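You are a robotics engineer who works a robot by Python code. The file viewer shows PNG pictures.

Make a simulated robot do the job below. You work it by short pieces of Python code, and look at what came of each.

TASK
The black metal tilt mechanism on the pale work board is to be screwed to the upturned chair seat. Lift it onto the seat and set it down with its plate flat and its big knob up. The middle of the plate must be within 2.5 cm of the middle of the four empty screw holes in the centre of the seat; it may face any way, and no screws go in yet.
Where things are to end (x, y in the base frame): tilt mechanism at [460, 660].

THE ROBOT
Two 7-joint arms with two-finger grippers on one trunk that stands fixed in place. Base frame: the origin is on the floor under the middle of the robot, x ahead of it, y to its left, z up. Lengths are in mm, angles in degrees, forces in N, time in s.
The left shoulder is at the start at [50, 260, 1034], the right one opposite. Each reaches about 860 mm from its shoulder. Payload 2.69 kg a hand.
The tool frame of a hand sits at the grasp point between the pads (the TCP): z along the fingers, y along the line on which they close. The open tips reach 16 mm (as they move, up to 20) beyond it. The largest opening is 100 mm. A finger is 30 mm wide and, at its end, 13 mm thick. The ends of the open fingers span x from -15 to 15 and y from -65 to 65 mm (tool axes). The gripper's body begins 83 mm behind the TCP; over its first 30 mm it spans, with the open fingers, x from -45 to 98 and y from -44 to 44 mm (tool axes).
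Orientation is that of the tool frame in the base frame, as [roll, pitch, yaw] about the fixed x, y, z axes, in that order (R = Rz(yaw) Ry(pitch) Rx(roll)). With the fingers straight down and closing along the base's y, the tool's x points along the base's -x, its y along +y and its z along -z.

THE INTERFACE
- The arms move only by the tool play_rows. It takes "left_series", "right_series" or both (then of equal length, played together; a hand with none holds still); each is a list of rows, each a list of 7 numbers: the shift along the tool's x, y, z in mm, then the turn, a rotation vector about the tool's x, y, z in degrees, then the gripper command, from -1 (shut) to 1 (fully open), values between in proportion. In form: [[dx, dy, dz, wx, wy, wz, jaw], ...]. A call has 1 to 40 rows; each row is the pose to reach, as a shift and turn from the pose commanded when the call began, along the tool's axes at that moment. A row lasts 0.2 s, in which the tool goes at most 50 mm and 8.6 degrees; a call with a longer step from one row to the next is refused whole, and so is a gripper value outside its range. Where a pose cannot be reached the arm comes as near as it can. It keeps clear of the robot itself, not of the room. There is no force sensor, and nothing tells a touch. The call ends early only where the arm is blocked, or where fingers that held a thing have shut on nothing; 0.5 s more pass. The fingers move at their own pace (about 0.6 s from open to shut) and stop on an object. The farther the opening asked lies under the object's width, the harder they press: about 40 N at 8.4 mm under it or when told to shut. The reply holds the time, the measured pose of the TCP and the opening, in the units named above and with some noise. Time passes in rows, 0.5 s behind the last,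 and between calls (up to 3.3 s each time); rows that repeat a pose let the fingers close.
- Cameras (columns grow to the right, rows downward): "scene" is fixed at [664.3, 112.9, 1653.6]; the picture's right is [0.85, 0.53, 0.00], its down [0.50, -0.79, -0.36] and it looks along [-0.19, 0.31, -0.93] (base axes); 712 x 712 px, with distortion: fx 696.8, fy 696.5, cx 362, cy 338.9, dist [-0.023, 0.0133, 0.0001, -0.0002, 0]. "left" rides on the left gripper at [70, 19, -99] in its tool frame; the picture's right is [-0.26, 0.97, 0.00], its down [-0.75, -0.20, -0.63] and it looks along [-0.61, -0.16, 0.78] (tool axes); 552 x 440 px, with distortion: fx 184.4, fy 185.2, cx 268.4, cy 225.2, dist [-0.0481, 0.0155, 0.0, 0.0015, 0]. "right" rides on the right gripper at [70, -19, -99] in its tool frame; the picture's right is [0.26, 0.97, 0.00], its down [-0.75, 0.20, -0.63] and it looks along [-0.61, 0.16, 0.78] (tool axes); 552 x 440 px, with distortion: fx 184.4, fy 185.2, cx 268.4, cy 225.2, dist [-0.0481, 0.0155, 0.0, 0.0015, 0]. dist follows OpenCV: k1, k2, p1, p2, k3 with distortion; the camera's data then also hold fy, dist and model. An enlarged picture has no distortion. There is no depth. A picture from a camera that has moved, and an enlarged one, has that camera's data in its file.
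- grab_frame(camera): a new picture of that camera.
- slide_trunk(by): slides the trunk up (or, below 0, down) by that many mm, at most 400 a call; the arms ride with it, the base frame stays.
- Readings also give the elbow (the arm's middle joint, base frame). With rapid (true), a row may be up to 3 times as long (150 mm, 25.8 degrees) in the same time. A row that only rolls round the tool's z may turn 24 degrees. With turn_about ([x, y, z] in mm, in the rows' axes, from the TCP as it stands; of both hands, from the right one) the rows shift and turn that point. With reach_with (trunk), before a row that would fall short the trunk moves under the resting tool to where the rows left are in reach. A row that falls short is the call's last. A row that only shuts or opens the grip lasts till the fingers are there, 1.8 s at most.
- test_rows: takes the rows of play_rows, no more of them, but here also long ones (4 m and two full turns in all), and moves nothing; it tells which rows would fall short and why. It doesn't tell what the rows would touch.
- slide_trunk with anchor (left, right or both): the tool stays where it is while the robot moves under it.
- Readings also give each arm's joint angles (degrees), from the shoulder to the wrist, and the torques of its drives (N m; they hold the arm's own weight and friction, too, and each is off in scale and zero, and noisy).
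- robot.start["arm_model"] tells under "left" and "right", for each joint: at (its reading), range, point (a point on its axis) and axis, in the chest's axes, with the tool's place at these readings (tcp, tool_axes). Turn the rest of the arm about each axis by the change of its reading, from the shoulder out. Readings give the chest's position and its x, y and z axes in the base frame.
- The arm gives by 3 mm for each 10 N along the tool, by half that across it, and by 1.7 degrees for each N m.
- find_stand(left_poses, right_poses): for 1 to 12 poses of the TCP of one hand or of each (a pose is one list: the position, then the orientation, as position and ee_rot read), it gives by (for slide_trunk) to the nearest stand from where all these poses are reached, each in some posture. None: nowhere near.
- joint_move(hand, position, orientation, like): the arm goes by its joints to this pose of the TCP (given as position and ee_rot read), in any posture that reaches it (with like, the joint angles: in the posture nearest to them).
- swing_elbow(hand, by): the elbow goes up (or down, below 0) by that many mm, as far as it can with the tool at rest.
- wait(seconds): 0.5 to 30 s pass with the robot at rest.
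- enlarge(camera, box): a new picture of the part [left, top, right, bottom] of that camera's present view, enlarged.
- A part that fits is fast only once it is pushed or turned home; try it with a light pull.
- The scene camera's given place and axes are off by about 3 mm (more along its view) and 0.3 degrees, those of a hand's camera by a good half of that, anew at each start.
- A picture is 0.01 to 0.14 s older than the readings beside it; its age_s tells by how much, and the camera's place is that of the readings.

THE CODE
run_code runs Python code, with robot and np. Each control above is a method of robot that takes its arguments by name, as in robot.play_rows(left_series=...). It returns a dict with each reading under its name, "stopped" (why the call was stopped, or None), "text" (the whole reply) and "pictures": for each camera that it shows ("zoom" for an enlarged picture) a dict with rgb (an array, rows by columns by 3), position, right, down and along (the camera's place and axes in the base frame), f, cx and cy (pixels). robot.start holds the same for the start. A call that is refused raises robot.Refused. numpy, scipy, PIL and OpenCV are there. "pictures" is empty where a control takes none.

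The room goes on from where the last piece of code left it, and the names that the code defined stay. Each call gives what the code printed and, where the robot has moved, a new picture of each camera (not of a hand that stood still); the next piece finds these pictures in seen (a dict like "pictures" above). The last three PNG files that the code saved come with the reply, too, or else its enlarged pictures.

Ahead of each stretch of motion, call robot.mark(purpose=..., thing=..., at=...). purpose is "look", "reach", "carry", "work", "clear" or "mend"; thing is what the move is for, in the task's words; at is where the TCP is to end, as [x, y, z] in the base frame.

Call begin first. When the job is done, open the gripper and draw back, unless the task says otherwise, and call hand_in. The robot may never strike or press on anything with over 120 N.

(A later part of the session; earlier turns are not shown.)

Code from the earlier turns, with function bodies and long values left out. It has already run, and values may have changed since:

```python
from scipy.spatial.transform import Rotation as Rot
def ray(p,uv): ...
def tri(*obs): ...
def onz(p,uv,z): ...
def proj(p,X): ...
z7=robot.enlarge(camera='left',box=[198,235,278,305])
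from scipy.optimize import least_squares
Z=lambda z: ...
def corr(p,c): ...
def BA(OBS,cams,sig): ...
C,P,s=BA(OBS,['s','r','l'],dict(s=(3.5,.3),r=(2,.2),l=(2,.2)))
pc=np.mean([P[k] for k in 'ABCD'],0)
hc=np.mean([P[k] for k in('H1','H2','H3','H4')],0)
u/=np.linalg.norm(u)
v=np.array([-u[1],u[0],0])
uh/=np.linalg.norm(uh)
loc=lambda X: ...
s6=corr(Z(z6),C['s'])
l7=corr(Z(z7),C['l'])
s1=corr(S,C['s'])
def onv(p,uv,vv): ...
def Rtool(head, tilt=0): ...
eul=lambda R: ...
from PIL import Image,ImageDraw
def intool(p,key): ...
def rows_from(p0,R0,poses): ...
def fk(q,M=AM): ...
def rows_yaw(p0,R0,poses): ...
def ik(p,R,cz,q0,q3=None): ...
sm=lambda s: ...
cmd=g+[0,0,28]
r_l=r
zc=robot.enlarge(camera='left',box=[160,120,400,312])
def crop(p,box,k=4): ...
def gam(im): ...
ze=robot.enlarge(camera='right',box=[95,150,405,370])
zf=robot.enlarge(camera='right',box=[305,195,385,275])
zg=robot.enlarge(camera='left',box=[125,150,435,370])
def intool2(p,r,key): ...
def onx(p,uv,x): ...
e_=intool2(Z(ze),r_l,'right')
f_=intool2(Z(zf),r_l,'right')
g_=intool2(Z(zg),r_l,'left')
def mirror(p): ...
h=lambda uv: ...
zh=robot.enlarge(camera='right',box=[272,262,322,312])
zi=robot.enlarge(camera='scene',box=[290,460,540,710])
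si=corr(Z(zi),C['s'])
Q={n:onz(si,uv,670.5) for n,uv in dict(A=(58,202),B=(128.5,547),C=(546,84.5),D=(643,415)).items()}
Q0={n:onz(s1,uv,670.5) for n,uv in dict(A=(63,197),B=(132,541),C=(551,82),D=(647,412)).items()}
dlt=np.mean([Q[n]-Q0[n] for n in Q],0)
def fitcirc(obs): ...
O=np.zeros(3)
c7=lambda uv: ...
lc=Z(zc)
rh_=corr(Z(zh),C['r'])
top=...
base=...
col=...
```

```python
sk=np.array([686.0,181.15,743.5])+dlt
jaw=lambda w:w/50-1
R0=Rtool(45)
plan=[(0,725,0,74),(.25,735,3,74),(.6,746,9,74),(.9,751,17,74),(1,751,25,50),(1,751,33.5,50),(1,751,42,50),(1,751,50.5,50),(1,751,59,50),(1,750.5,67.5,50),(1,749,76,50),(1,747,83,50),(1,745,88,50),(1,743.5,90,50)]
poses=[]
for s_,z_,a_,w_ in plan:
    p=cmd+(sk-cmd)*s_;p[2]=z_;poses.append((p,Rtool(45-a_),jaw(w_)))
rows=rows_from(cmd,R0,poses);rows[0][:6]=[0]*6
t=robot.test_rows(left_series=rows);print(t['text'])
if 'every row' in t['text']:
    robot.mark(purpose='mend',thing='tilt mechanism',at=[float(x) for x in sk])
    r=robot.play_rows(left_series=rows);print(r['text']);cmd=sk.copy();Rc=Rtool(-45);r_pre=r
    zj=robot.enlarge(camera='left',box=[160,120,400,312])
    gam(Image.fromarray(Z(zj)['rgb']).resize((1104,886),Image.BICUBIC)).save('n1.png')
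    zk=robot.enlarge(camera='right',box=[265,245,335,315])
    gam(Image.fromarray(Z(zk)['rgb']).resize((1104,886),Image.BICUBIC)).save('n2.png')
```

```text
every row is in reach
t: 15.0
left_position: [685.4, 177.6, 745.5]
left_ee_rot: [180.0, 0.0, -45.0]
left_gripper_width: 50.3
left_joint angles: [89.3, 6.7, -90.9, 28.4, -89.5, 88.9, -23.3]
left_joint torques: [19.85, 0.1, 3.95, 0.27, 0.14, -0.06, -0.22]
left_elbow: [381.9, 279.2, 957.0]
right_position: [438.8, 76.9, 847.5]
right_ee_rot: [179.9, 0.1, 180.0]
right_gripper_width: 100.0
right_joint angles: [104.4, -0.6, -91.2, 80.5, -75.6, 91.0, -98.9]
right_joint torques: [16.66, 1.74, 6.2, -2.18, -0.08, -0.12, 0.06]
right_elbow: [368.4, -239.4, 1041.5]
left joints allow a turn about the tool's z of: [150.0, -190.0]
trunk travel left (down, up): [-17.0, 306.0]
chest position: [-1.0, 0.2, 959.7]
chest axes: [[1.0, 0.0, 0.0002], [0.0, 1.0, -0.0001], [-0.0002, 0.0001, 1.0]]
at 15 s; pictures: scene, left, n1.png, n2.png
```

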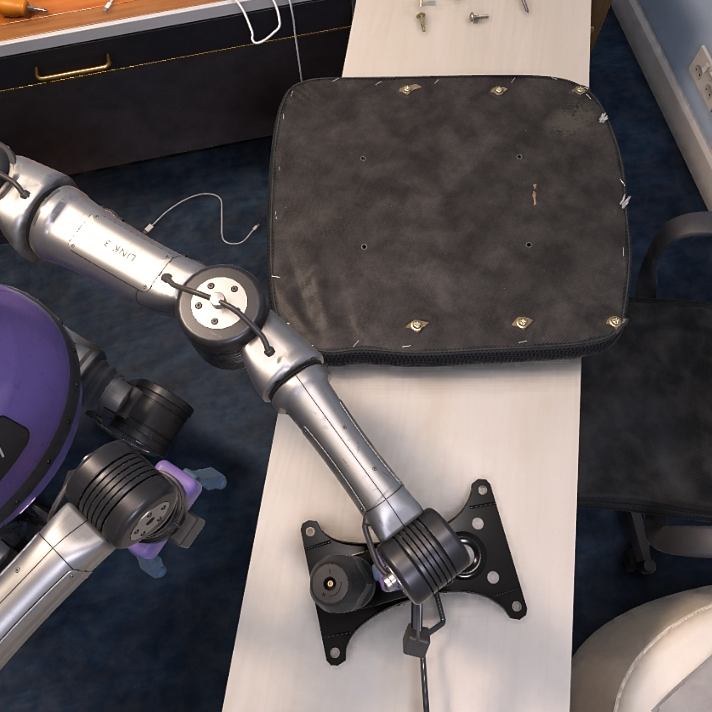

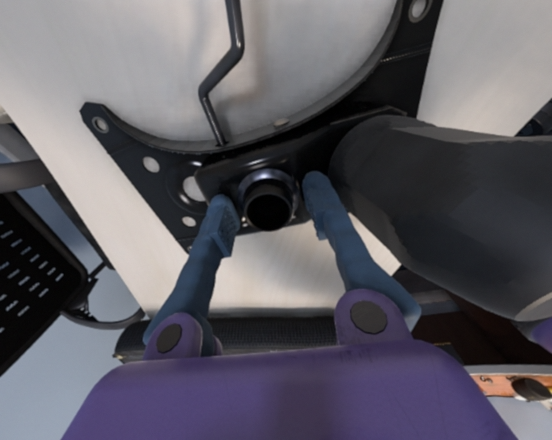

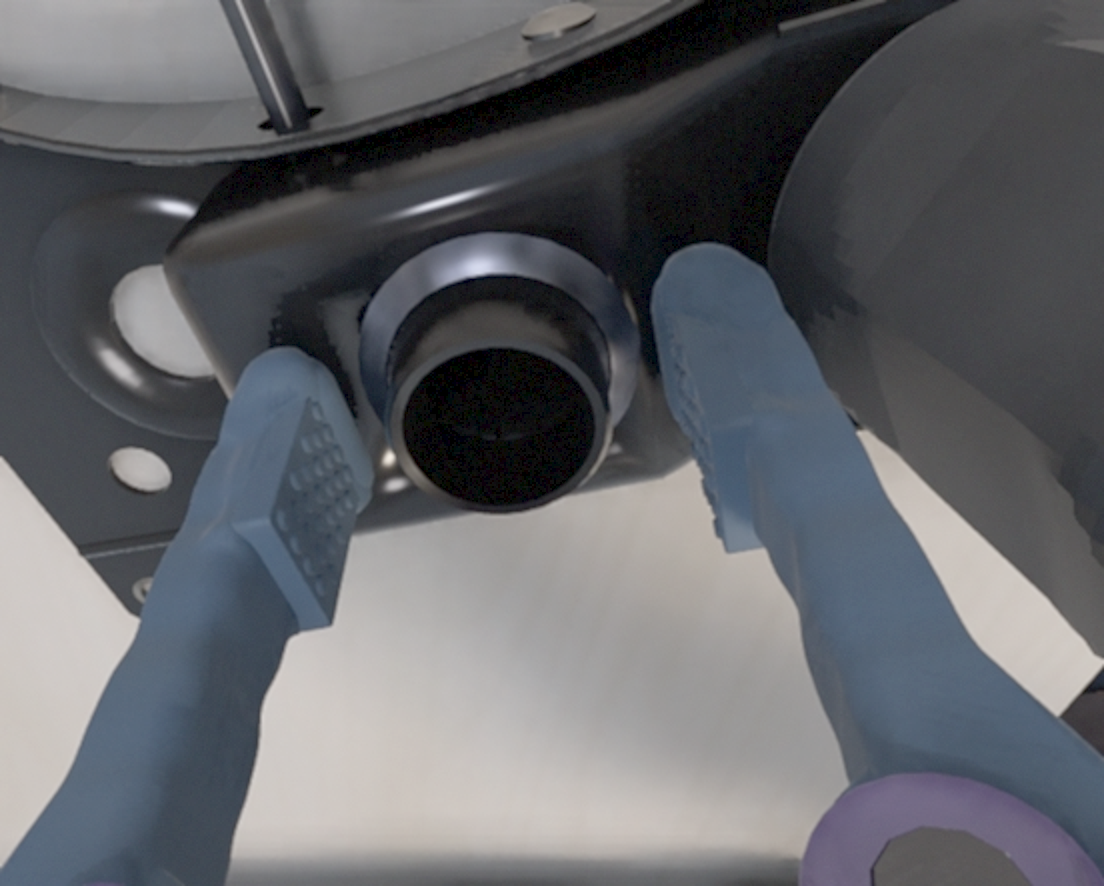

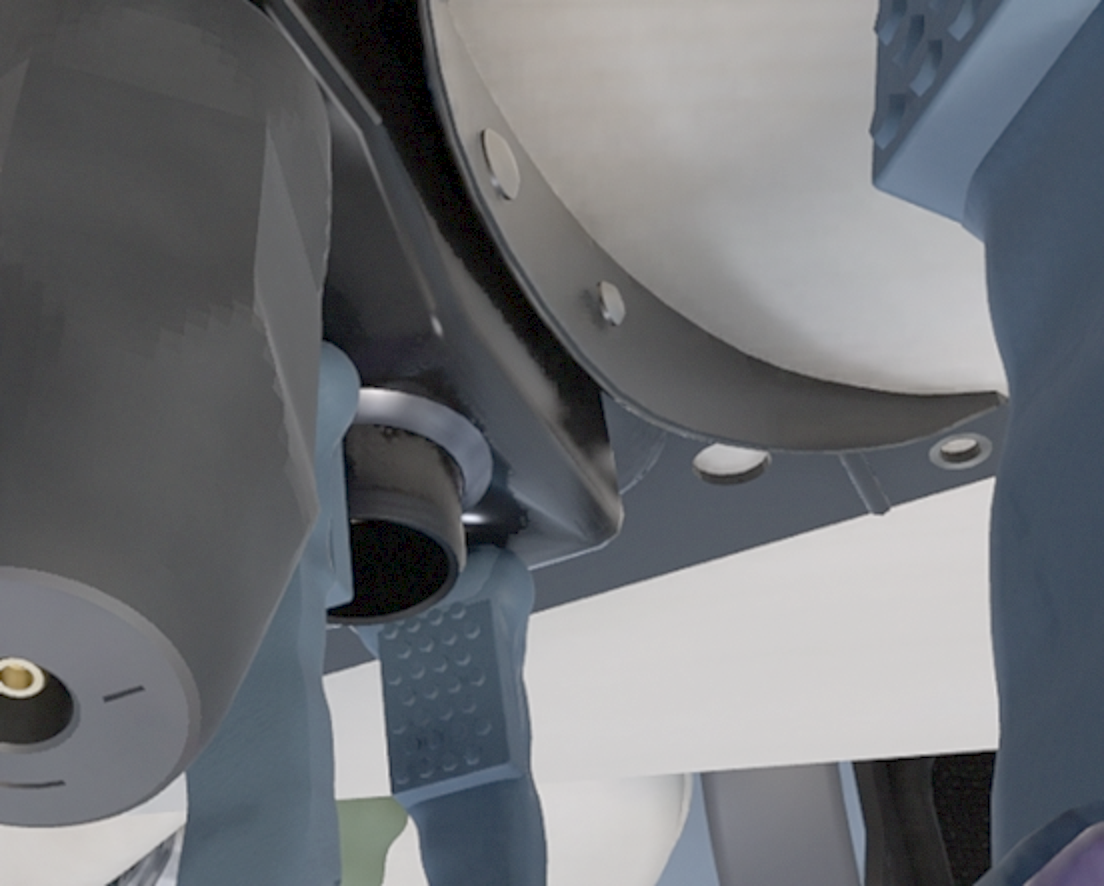

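```python
j_=intool2(Z(zj),r_pre,'left');print(j_['position'])
def fitR(p,uvs,rad,z0):
    s=least_squares(lambda c:[np.linalg.norm(onz(p,h(a),c[2])[:2]-c[:2])-rad for a in uvs],[0,0,z0]);return s.x,np.abs(s.fun).max()
print('collar',fitR(j_,[(500,232),(362,360),(638,350),(410,268),(590,262),(625,412)],23.3,22))
print('base',fitR(j_,[(500,275),(387,375),(609,365),(425,303),(575,302)],18.05,19))
print('top',fitR(j_,[(500,337),(389,425),(608,425),(500,515)],16.75,4))
```

```text
[ 67.46  18.24 -97.7 ]
collar (array([-2.26, -0.02, 23.09]), np.float64(0.42051574463248187))
base (array([-1.22, -0.17, 17.76]), np.float64(0.30981857405943813))
top (array([-3.63, -0.86,  6.31]), np.float64(0.08780951142246352))
at 15 s; pictures: none, as the robot has not moved
```

```python
robot.mark(purpose='mend',thing='tilt mechanism',at=[float(x) for x in sk-[0,0,2]])
r=robot.play_rows(left_series=[[0,0,2,0,0,0,0],[0,0,2,0,0,0,-1]]);print(r['text'][:330]);cmd=cmd-[0,0,2];r_g2=r
zg2=robot.enlarge(camera='left',box=[160,120,400,312]);fg2=robot.grab_frame(camera='left')['pictures']['left']
gam(Image.fromarray(Z(zg2)['rgb']).resize((1104,886),Image.BICUBIC)).save('n1.png')
pl=hc-5.7*uh;pl[2]=742+67
if 30<r['left_gripper_width']<38:
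    robot.mark(purpose='carry',thing='tilt mechanism',at=[float(x) for x in pl])
    r=robot.play_rows(left_series=[[0,0,-k,0,0,0,-1] for k in (2,5,9,13,17,20)]);print(r['text'][:330]);cmd=cmd+[0,0,20];r_l2=r
    zl2=robot.enlarge(camera='left',box=[160,120,400,312])
    gam(Image.fromarray(Z(zl2)['rgb']).resize((1104,886),Image.BICUBIC)).save('n2.png')
    zr2=robot.enlarge(camera='right',box=[205,195,355,345])
    gam(Image.fromarray(Z(zr2)['rgb'])).save('n3.png')
```

```text
t: 16.1
left_position: [685.1, 178.8, 743.6]
left_ee_rot: [-179.6, 0.0, -44.9]
left_gripper_width: 38.0
left_joint angles: [89.3, 6.8, -91.1, 28.6, -89.7, 88.7, -23.1]
left_joint torques: [17.59, -0.77, 3.7, -0.02, 0.12, -0.55, -0.22]
left_elbow: [381.9, 279.2, 957.0]
right_position: [437.8, 76.8, 848.3]
right_ee_rot: [179.9, 0.
at 16 s; pictures: scene, left, n1.png
```

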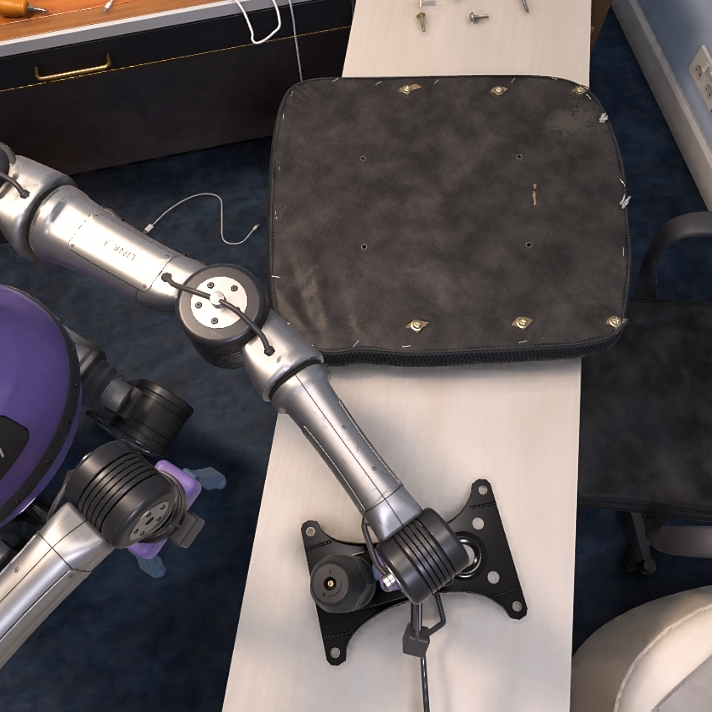

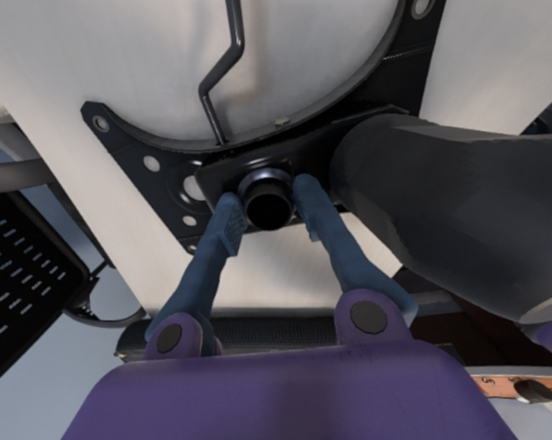

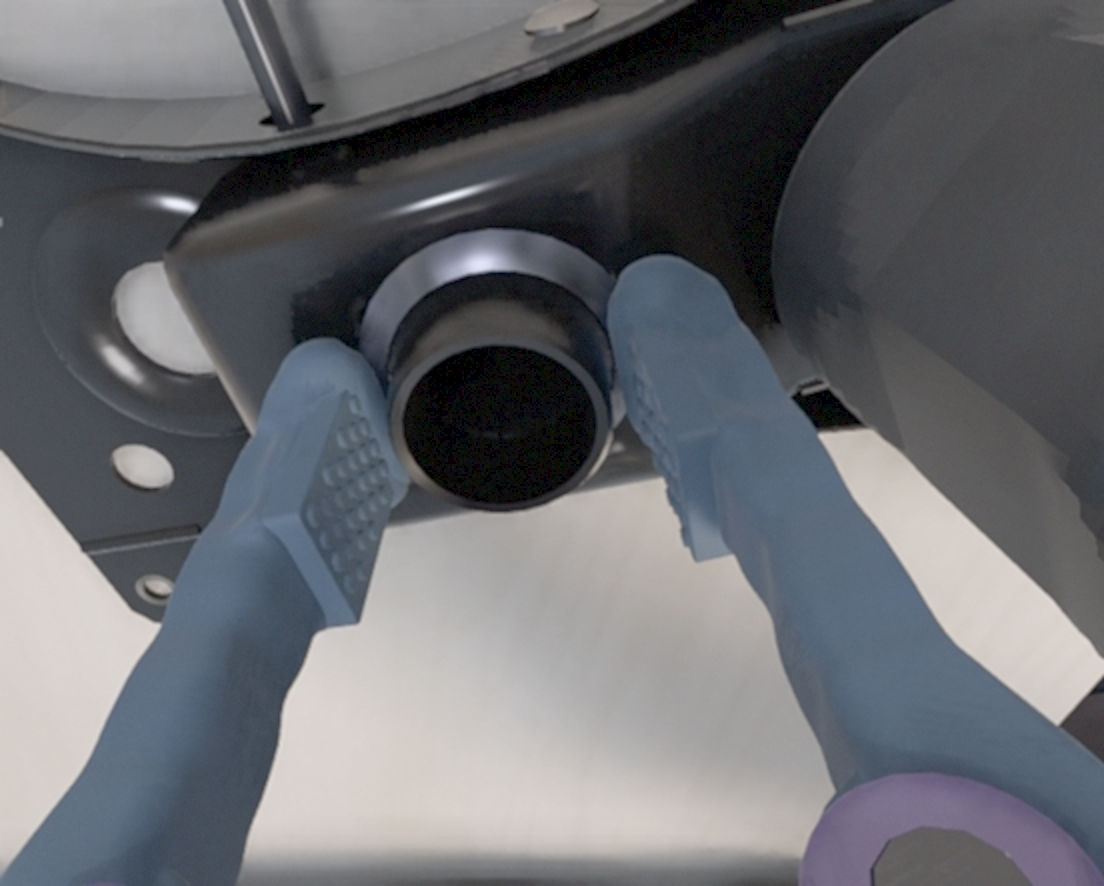

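```python
robot.mark(purpose='carry',thing='tilt mechanism',at=[float(x) for x in pl])
r=robot.play_rows(left_series=[[0,0,-k,0,0,0,-1] for k in (1.5,3,4)]);print(r['text'][:330]);cmd=cmd+[0,0,4];r_g3=r
zg3=robot.enlarge(camera='left',box=[160,120,400,312])
gam(Image.fromarray(Z(zg3)['rgb']).resize((1104,886),Image.BICUBIC)).save('n1.png')
```

```text
t: 16.8
left_position: [685.2, 178.8, 743.6]
left_ee_rot: [-179.6, 0.2, -45.0]
left_gripper_width: 38.0
left_joint angles: [89.3, 6.5, -91.1, 28.3, -89.7, 89.0, -23.2]
left_joint torques: [22.08, -0.47, 5.43, 0.35, 0.31, -0.94, -0.22]
left_elbow: [379.2, 279.0, 953.5]
right_position: [438.1, 77.0, 848.1]
right_ee_rot: [179.9, 0.
at 17 s; pictures: scene, n1.png
```

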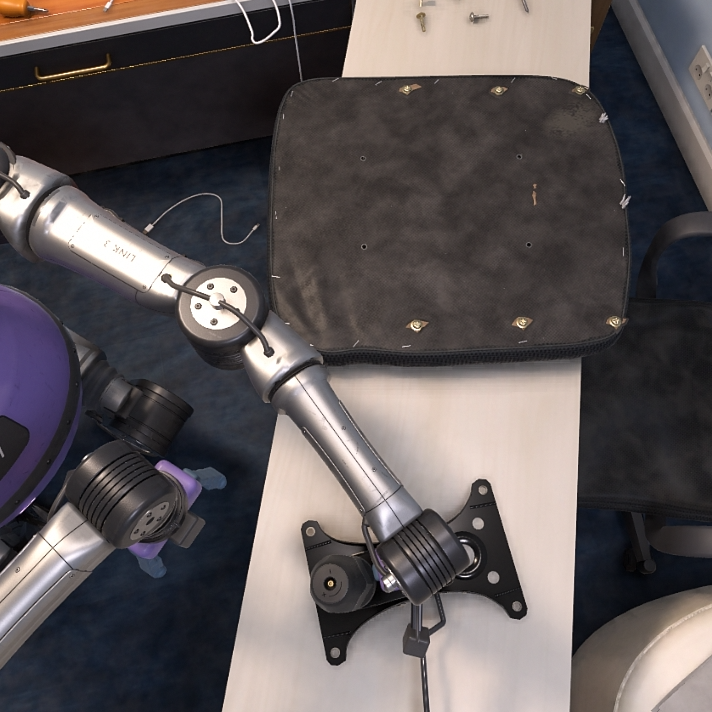

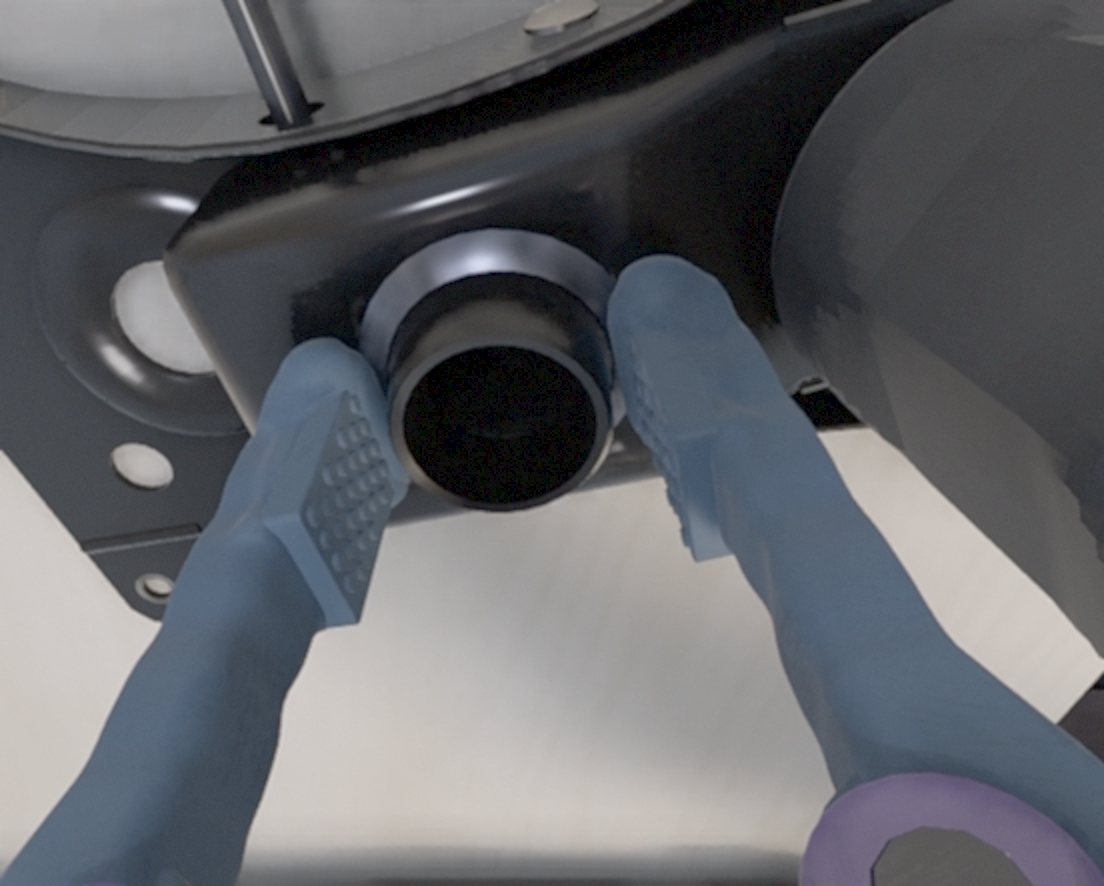

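```python
r=robot.play_rows(left_series=[[0,0,-k,0,0,0,-1] for k in (3,6,9,12,14)]);print(r['text'][:330]);cmd=cmd+[0,0,14];r_l2=r
zl2=robot.enlarge(camera='left',box=[160,120,400,312])
gam(Image.fromarray(Z(zl2)['rgb']).resize((1104,886),Image.BICUBIC)).save('n2.png')
zr2=robot.enlarge(camera='right',box=[205,195,355,345])
gam(Image.fromarray(Z(zr2)['rgb'])).save('n3.png')
```

```text
t: 19.2
left_position: [684.8, 177.9, 760.6]
left_ee_rot: [180.0, 0.3, -45.0]
left_gripper_width: 38.0
left_joint angles: [90.8, 6.8, -90.7, 28.8, -89.2, 90.5, -22.9]
left_joint torques: [30.02, -0.25, 8.1, -0.43, 0.4, 0.01, -0.22]
left_elbow: [377.5, 280.8, 964.3]
right_position: [440.2, 77.8, 845.8]
right_ee_rot: [-180.0, -0.1
at 19 s; pictures: scene, left, n2.png, n3.png
```

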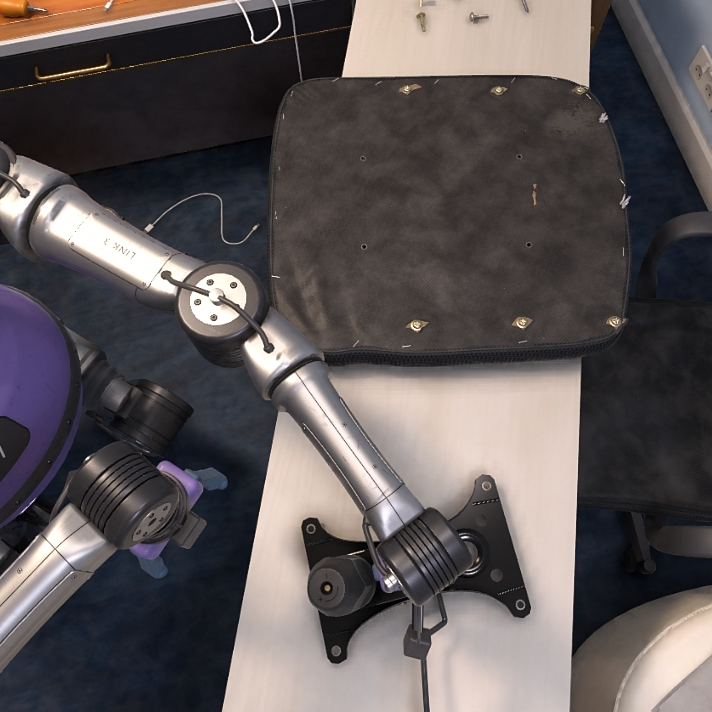

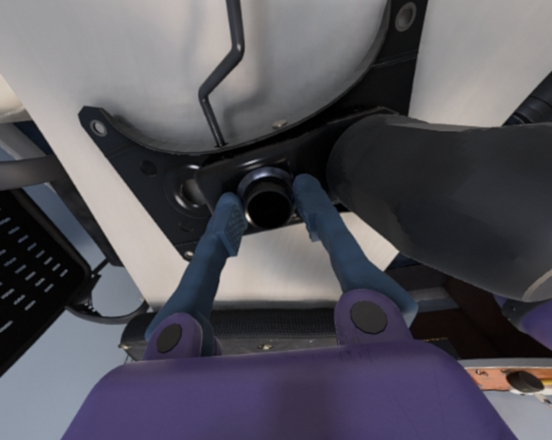

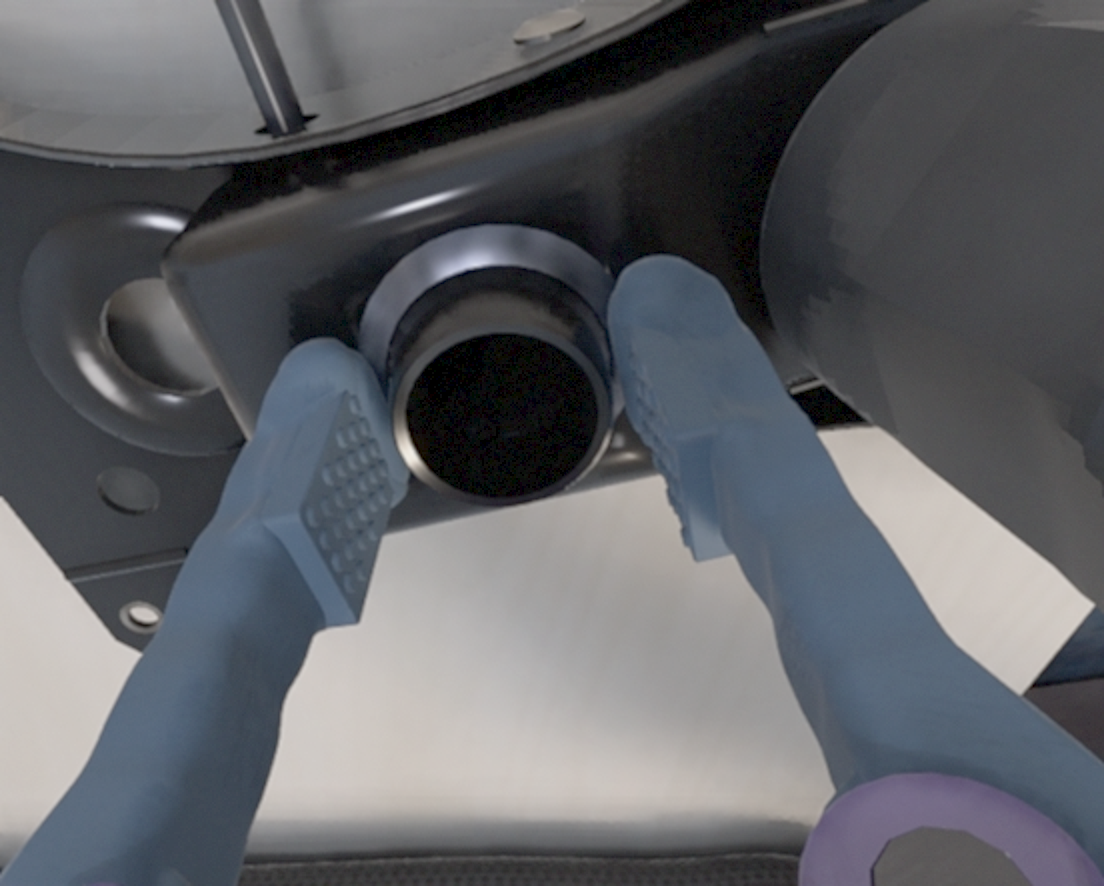

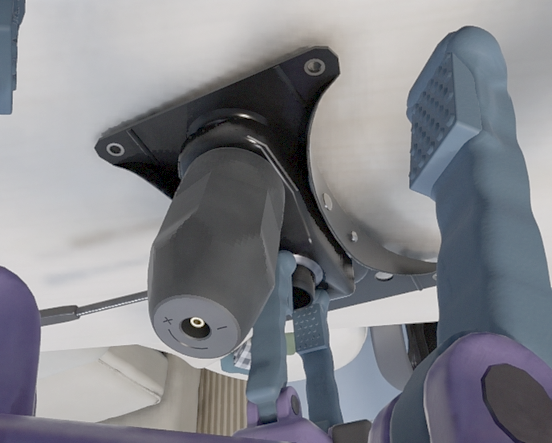

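```python
zs3=robot.enlarge(camera='scene',box=[290,460,540,710])
zr3=robot.enlarge(camera='right',box=[205,195,355,345])
fl3=robot.grab_frame(camera='left')['pictures']['left']
Image.fromarray(Z(zs3)['rgb']).save('n1.png');gam(Image.fromarray(Z(zr3)['rgb'])).save('n2.png')
gam(Image.fromarray(np.vstack([fg2['rgb'][:280],fl3['rgb'][:280]])).resize((1104,1120),Image.BICUBIC)).save('n3.png')
```

```text
at 19 s; pictures: n1.png, n2.png, n3.png
```

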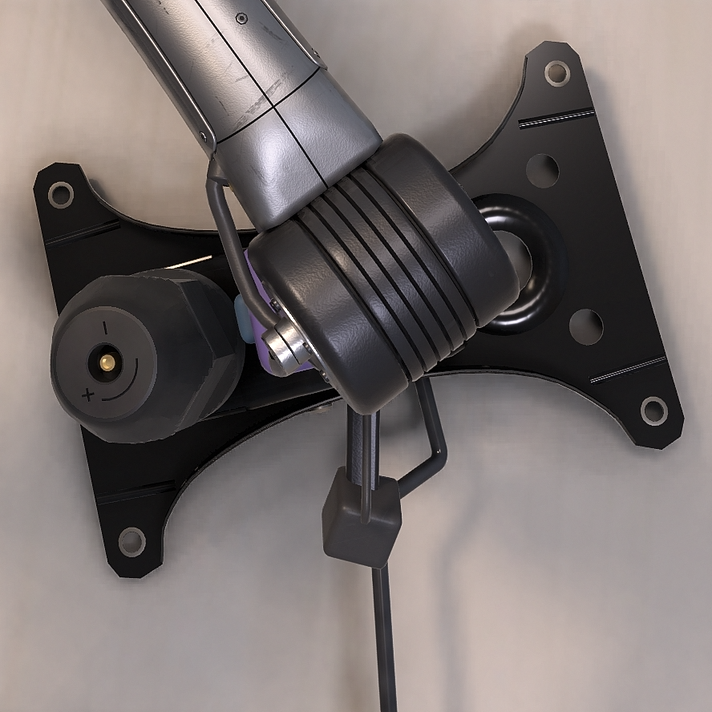

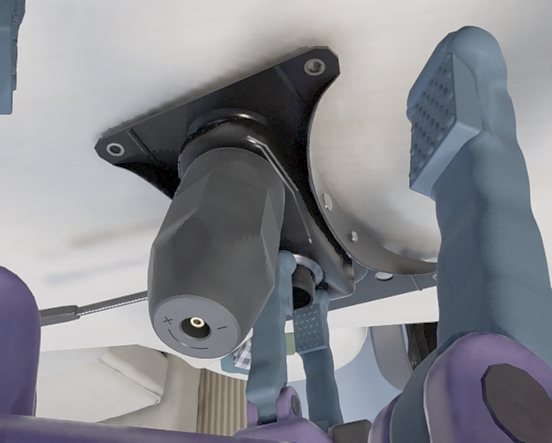

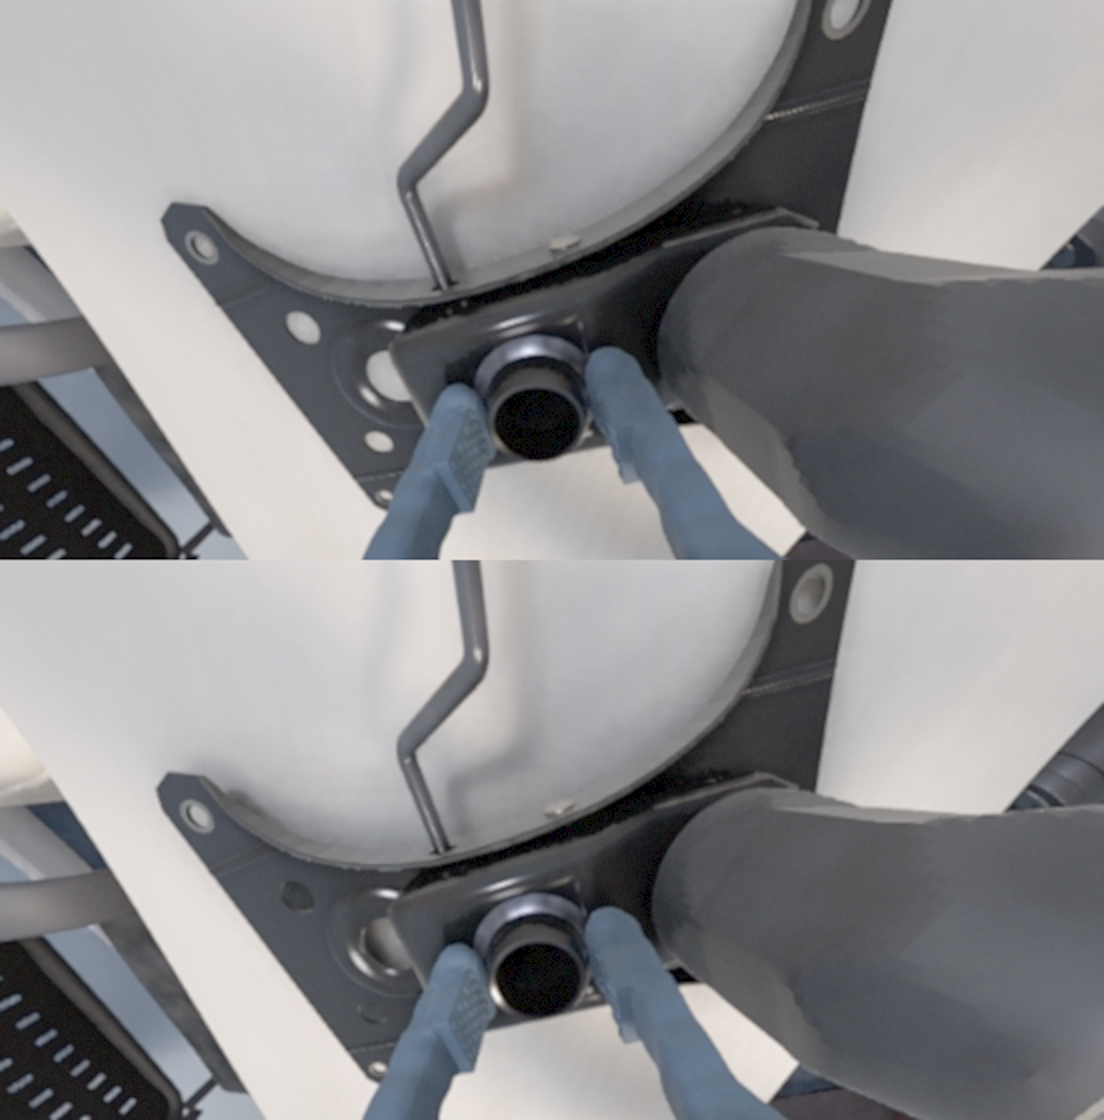

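```python
Mdl={n:np.array([(P[n]-pc)@u,(P[n]-pc)@v,P[n][2]-pc[2]]) for n in('A','B','C','D','knob','h1','h2')};Mdl['sock']=np.array([-5.7,0.1,741.8-pc[2]])
def fitpose(obs,x0):
    def res(x):
        Rm=Rot.from_euler('xyz',x[3:],degrees=True).as_matrix()
        return np.concatenate([proj(p,x[:3]+Rm@Mdl[n])[0]-uv for p,n,uv in obs])
    s=least_squares(res,x0);Rm=Rot.from_euler('xyz',s.x[3:],degrees=True).as_matrix()
    print('pose',s.x,'maxres',np.abs(s.fun).max().round(1),'z',{n:round((s.x[:3]+Rm@Mdl[n])[2],1) for n in 'ABCD'});return s.x
s3=corr(Z(zs3),C['s']);r3=corr(Z(zr3),C['r'])
x0=np.r_[pc,0,0,45]
so=[(s3,'A',(60.5,194.5)),(s3,'B',(131.5,541.5)),(s3,'C',(557,73)),(s3,'D',(654,409.5)),(s3,'knob',(107.5,362))]
ro=[(r3,'A',(315,67.5)),(r3,'B',(115.5,149.5)),(r3,'knob',(197,322))]
fitpose(so,x0);fitpose(so+ro,x0)
fitpose([(fg2,'B',h((843,12))),(fg2,'D',h((201,246))),(fg2,'h2',h((303,327))),(fg2,'h1',h((379,441))),(fg2,'C',h((384,496))),(fg2,'sock',h((537,422)))],x0)
fitpose([(fl3,'B',h((811,32))),(fl3,'D',h((197,256))),(fl3,'h2',h((296,337))),(fl3,'h1',h((373,453))),(fl3,'C',h((377,509))),(fl3,'sock',h((539,417)))],x0)
```

```text
pose [689.69 185.18 685.46   2.39  -2.61  45.18] maxres 0.5 z {'A': np.float64(683.4), 'B': np.float64(676.2), 'C': np.float64(693.9), 'D': np.float64(688.3)}
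pose [689.68 185.32 686.22   2.47  -2.56  45.13] maxres 1.3 z {'A': np.float64(684.4), 'B': np.float64(677.0), 'C': np.float64(694.7), 'D': np.float64(688.8)}
pose [688.63 182.75 671.92   0.52   0.05  44.86] maxres 0.8 z {'A': np.float64(673.0), 'B': np.float64(670.9), 'C': np.float64(672.1), 'D': np.float64(671.6)}
pose [687.42 185.09 687.79   3.69  -2.33  45.23] maxres 0.7 z {'A': np.float64(688.1), 'B': np.float64(677.3), 'C': np.float64(697.4), 'D': np.float64(688.3)}
at 19 s; pictures: none, as the robot has not moved
```

```python
from scipy.interpolate import BSpline
end=hc-6.5*uh;end[2]=842
dxy=end-cmd;dxy[2]=0
cp=np.array([cmd,cmd+[0,0,50],cmd+dxy*0.10+[0,0,103],cmd+dxy*0.5+[0,0,103],cmd+dxy*0.93+[0,0,103],end])
sp=BSpline(np.r_[0,0,0,0,1/3,2/3,1,1,1,1],cp,3)(np.linspace(0,1,2001))
al=np.r_[0,np.cumsum(np.linalg.norm(np.diff(sp,axis=0),axis=1))]
N=30;mj=lambda s:s**3*(10-15*s+6*s*s)
poses=[]
for s_ in np.linspace(0,1,N+1)[1:]:
    k=0.5*mj(s_)+0.5*sm(s_);p=np.array([np.interp(k*al[-1],al,sp[:,i]) for i in range(3)]);poses.append((p,Rtool(-45-12.5*k),-1))
print(np.array([p for p,_,_ in poses])[::2])
rows=rows_from(cmd,Rc,poses)
t=robot.test_rows(left_series=rows);print(t['text'])
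if 'every row' in t['text']:
    robot.mark(purpose='carry',thing='tilt mechanism',at=[float(end[0]),float(end[1]),810.])
    r=robot.play_rows(left_series=rows);print(r['text']);cmd=end.copy();Rc=Rtool(-57.5);r_h=r
    zs4=robot.enlarge(camera='scene',box=[320,80,570,330]);fl4=robot.grab_frame(camera='left')['pictures']['left']
    gam(Image.fromarray(Z(zs4)['rgb'])).save('n1.png');gam(Image.fromarray(fl4['rgb'][:280]).resize((1104,560),Image.BICUBIC)).save('n2.png')
```

```text
[[685.19 178.47 760.57]
 [684.99 178.87 770.34]
 [683.19 182.58 791.56]
 [675.64 198.18 820.63]
 [658.75 233.06 844.36]
 [635.17 281.75 856.58]
 [608.   337.86 861.27]
 [579.17 397.39 862.43]
 [550.34 456.94 862.49]
 [523.08 513.22 862.06]
 [498.87 563.21 860.35]
 [478.96 604.34 856.95]
 [464.24 634.73 851.94]
 [455.12 653.55 846.34]
 [451.21 661.64 842.5 ]]
every row is in reach
t: 26.2
left_position: [450.2, 662.3, 841.7]
left_ee_rot: [-179.9, 0.0, -57.6]
left_gripper_width: 38.0
left_joint angles: [99.0, 75.7, -85.3, 63.7, -94.2, 102.9, -70.0]
left_joint torques: [16.19, -3.47, 12.75, 0.93, 0.22, 0.3, -0.16]
left_elbow: [149.2, 573.9, 978.4]
right_position: [438.8, 76.8, 846.4]
right_ee_rot: [-180.0, 0.0, 180.0]
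right_gripper_width: 100.0
right_joint angles: [104.4, -0.6, -91.2, 80.5, -75.6, 91.0, -98.9]
right_joint torques: [17.07, 1.94, 6.54, -2.86, -0.02, -0.13, -0.03]
right_elbow: [370.9, -233.6, 1038.8]
left joints allow a turn about the tool's z of: [100.0, -240.0]
trunk travel left (down, up): [-17.0, 306.0]
chest position: [1.0, 1.5, 957.9]
chest axes: [[1.0, 0.0, -0.0012], [0.0, 1.0, -0.0017], [0.0012, 0.0017, 1.0]]
at 26 s; pictures: scene, left, n1.png, n2.png
```

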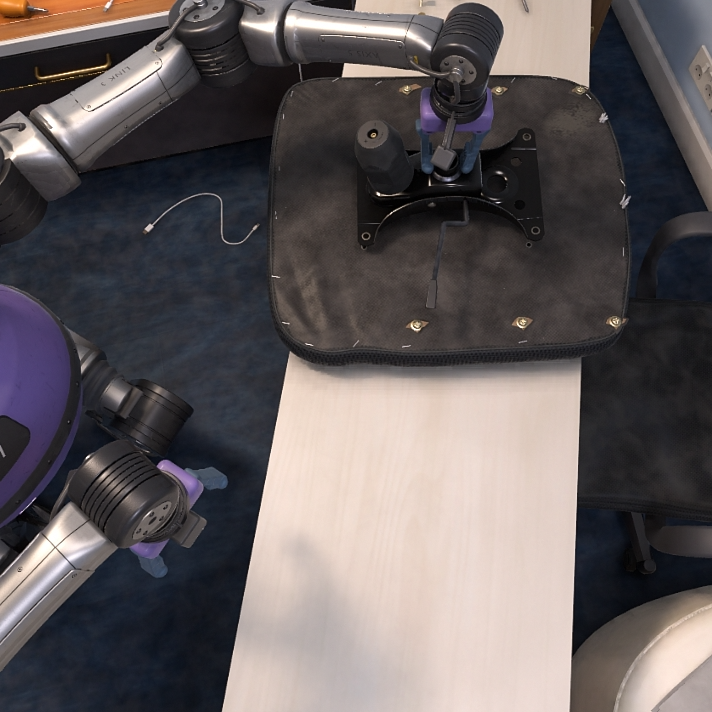

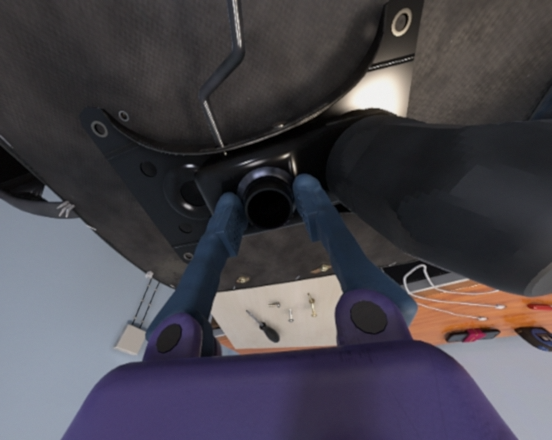

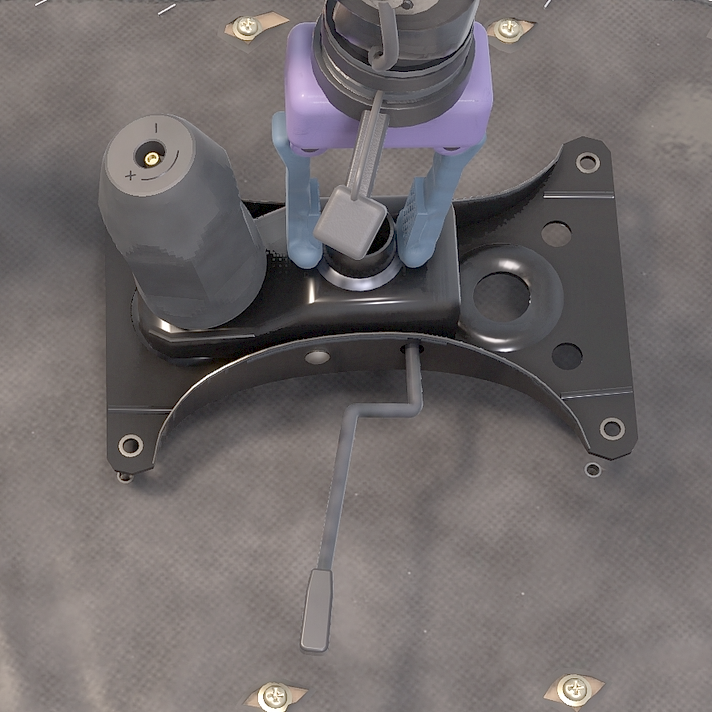

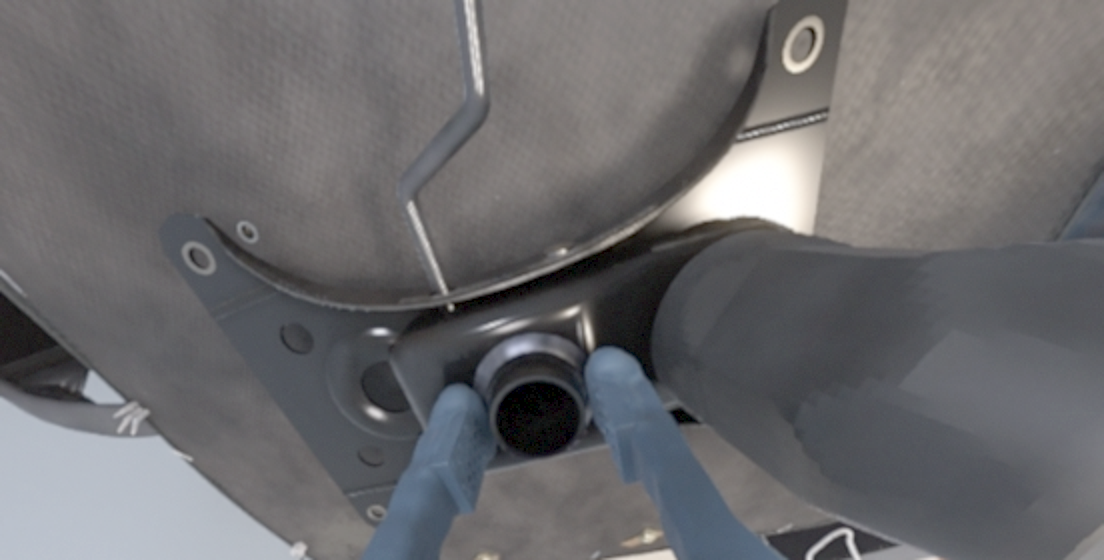

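```python
s4=corr(Z(zs4),C['s'])
print('H4',tri((s4,(593,470)),(fl4,h((247,232)))),P['H4'])
print('D',tri((s4,(612,428.5)),(fl4,h((198,258)))),'B',tri((s4,(130.5,445.5)),(fl4,h((802,44)))))
x0=np.r_[hc+[0,0,35],0,0,32.6]
so=[(s4,'B',(130.5,445.5)),(s4,'C',(588,162)),(s4,'D',(612,428.5)),(s4,'knob',(151.5,158.5)),(s4,'h1',(556,234)),(s4,'h2',(567,356))]
lo_=[(fl4,'B',h((802,44))),(fl4,'D',h((198,258))),(fl4,'h2',h((297,338))),(fl4,'h1',h((372,455))),(fl4,'C',h((377,513))),(fl4,'sock',h((540,418)))]
fitpose(so,x0);fitpose(lo_,x0);x=fitpose(so+lo_,x0)
print('holes',hc,'sock',x[:3]+Rot.from_euler('xyz',x[3:],degrees=True).as_matrix()@Mdl['sock'])
```

```text
H4 (array([601.86, 664.09, 735.4 ]), [1.6, 1.6]) [602.11 666.44 734.47]
D (array([601.62, 669.07, 770.7 ]), [1.7, 1.7]) B (array([395.45, 537.99, 760.17]), [0.1, 0.1])
pose [456.   671.04 769.37   3.67  -3.1   32.31] maxres 0.4 z {'A': np.float64(768.0), 'B': np.float64(757.3), 'C': np.float64(780.6), 'D': np.float64(771.5)}
pose [455.43 667.98 767.59   3.92  -3.17  32.25] maxres 0.3 z {'A': np.float64(766.4), 'B': np.float64(755.0), 'C': np.float64(779.3), 'D': np.float64(769.6)}
pose [456.   669.69 770.03   3.74  -2.84  32.43] maxres 4.6 z {'A': np.float64(769.3), 'B': np.float64(758.4), 'C': np.float64(780.8), 'D': np.float64(771.5)}
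holes [456.27 665.99 734.67] sock [450.66 660.92 840.82]
at 26 s; pictures: none, as the robot has not moved
```

```python
fin=cmd+[0.3,-1.0,0];fin[2]=808.5
robot.mark(purpose='carry',thing='tilt mechanism',at=[float(x) for x in fin])
rows=rows_from(cmd,Rc,[(cmd+(fin-cmd)*k,Rc,-1) for k in(.06,.2,.36,.51,.64,.76,.86,.94,1)])
r=robot.play_rows(left_series=rows);print(r['text'][:330],r['stopped']);cmd=fin.copy();r_d=r
zs5=robot.enlarge(camera='scene',box=[320,80,570,330]);fl5=robot.grab_frame(camera='left')['pictures']['left']
gam(Image.fromarray(Z(zs5)['rgb'])).save('n1.png');gam(Image.fromarray(fl5['rgb'][:280]).resize((1104,560),Image.BICUBIC)).save('n2.png')
```

```text
t: 28.4
left_position: [451.4, 660.2, 812.8]
left_ee_rot: [179.8, -0.1, -57.4]
left_gripper_width: 38.0
left_joint angles: [98.0, 76.4, -89.8, 64.6, -91.5, 98.3, -69.4]
left_joint torques: [11.85, -2.37, 10.05, 0.84, 0.28, 0.05, -0.15]
left_elbow: [146.8, 576.5, 974.6]
right_position: [438.3, 76.0, 846.9]
right_ee_rot: [-180.0,  None
at 28 s; pictures: scene, left, n1.png, n2.png
```

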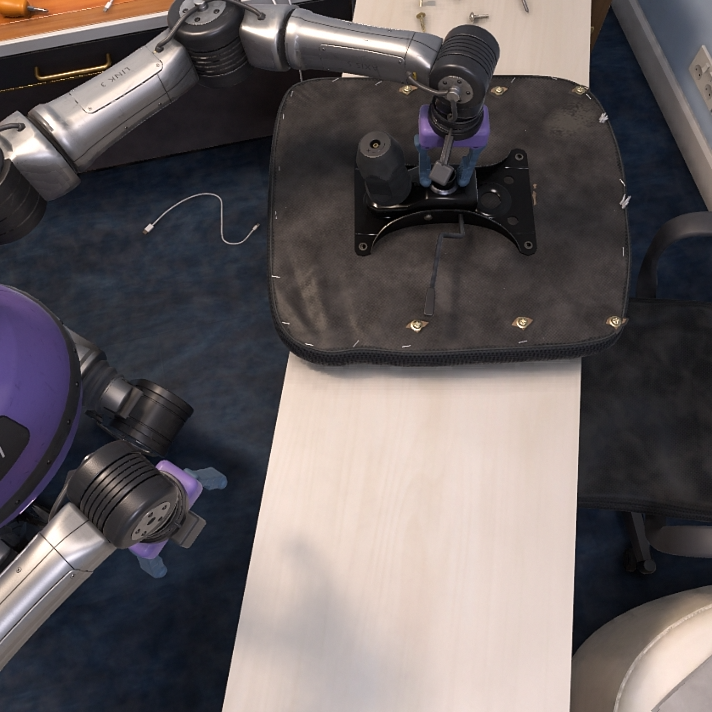

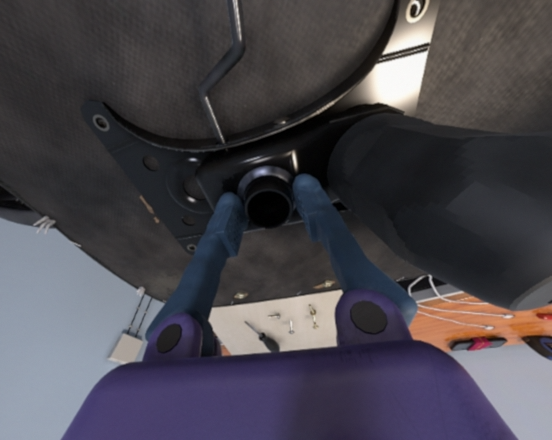

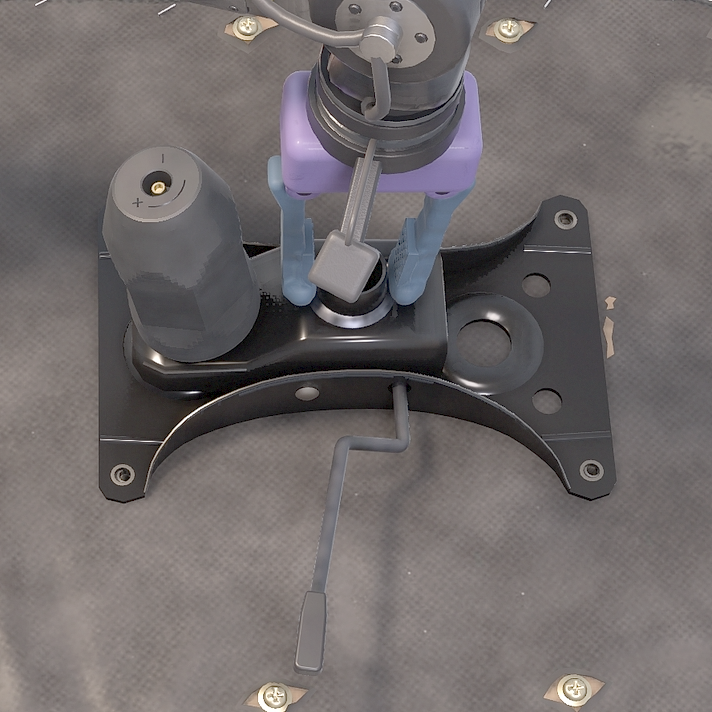

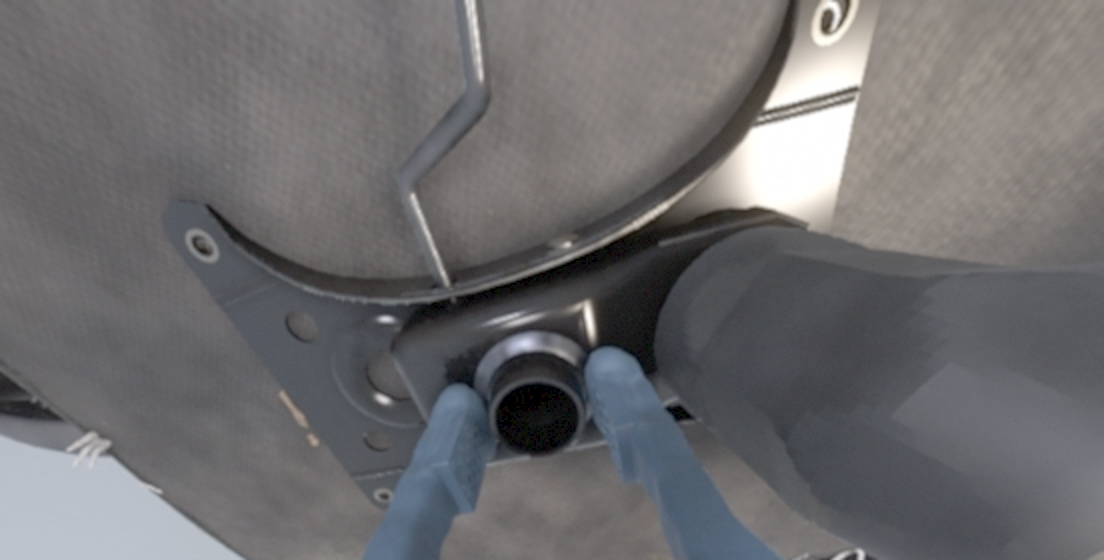

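```python
back=cmd+[-40,-40,165]
robot.mark(purpose='clear',thing='tilt mechanism',at=[float(x) for x in back])
pz=[((0,0,0),52),((0,0,10),52),((0,0,30),52),((0,0,58),52),((0,0,88),52),((-4,-4,116),100),((-14,-14,140),100),((-27,-27,155),100),((-36,-36,162),100),((-40,-40,165),100)]
rows=rows_from(cmd,Rc,[(cmd+d_,Rc,jaw(w)) for d_,w in pz]);rows[0][:6]=[0]*6
t=robot.test_rows(left_series=rows);print(t['text'])
if 'every row' in t['text']:
    r=robot.play_rows(left_series=rows);print(r['text'][:330],r['stopped']);cmd=back
    zs6=robot.enlarge(camera='scene',box=[320,80,570,330])
    gam(Image.fromarray(Z(zs6)['rgb'])).save('n1.png')
    zl6=robot.enlarge(camera='left',box=[130,50,400,266])
    gam(Image.fromarray(Z(zl6)['rgb']).resize((1104,886),Image.BICUBIC)).save('n2.png')
```

```text
every row is in reach
t: 31.9
left_position: [409.3, 621.2, 974.0]
left_ee_rot: [-180.0, -0.2, -57.6]
left_gripper_width: 99.9
left_joint angles: [143.2, 73.5, -119.8, 70.3, -84.2, 115.0, -63.3]
left_joint torques: [7.72, -12.19, 7.58, -0.4, 0.17, 0.0, -0.23]
left_elbow: [124.3, 571.0, 1044.6]
right_position: [438.1, 75.7, 847.2]
right_ee_rot: [179.9 None
at 32 s; pictures: scene, left, n1.png, n2.png
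```

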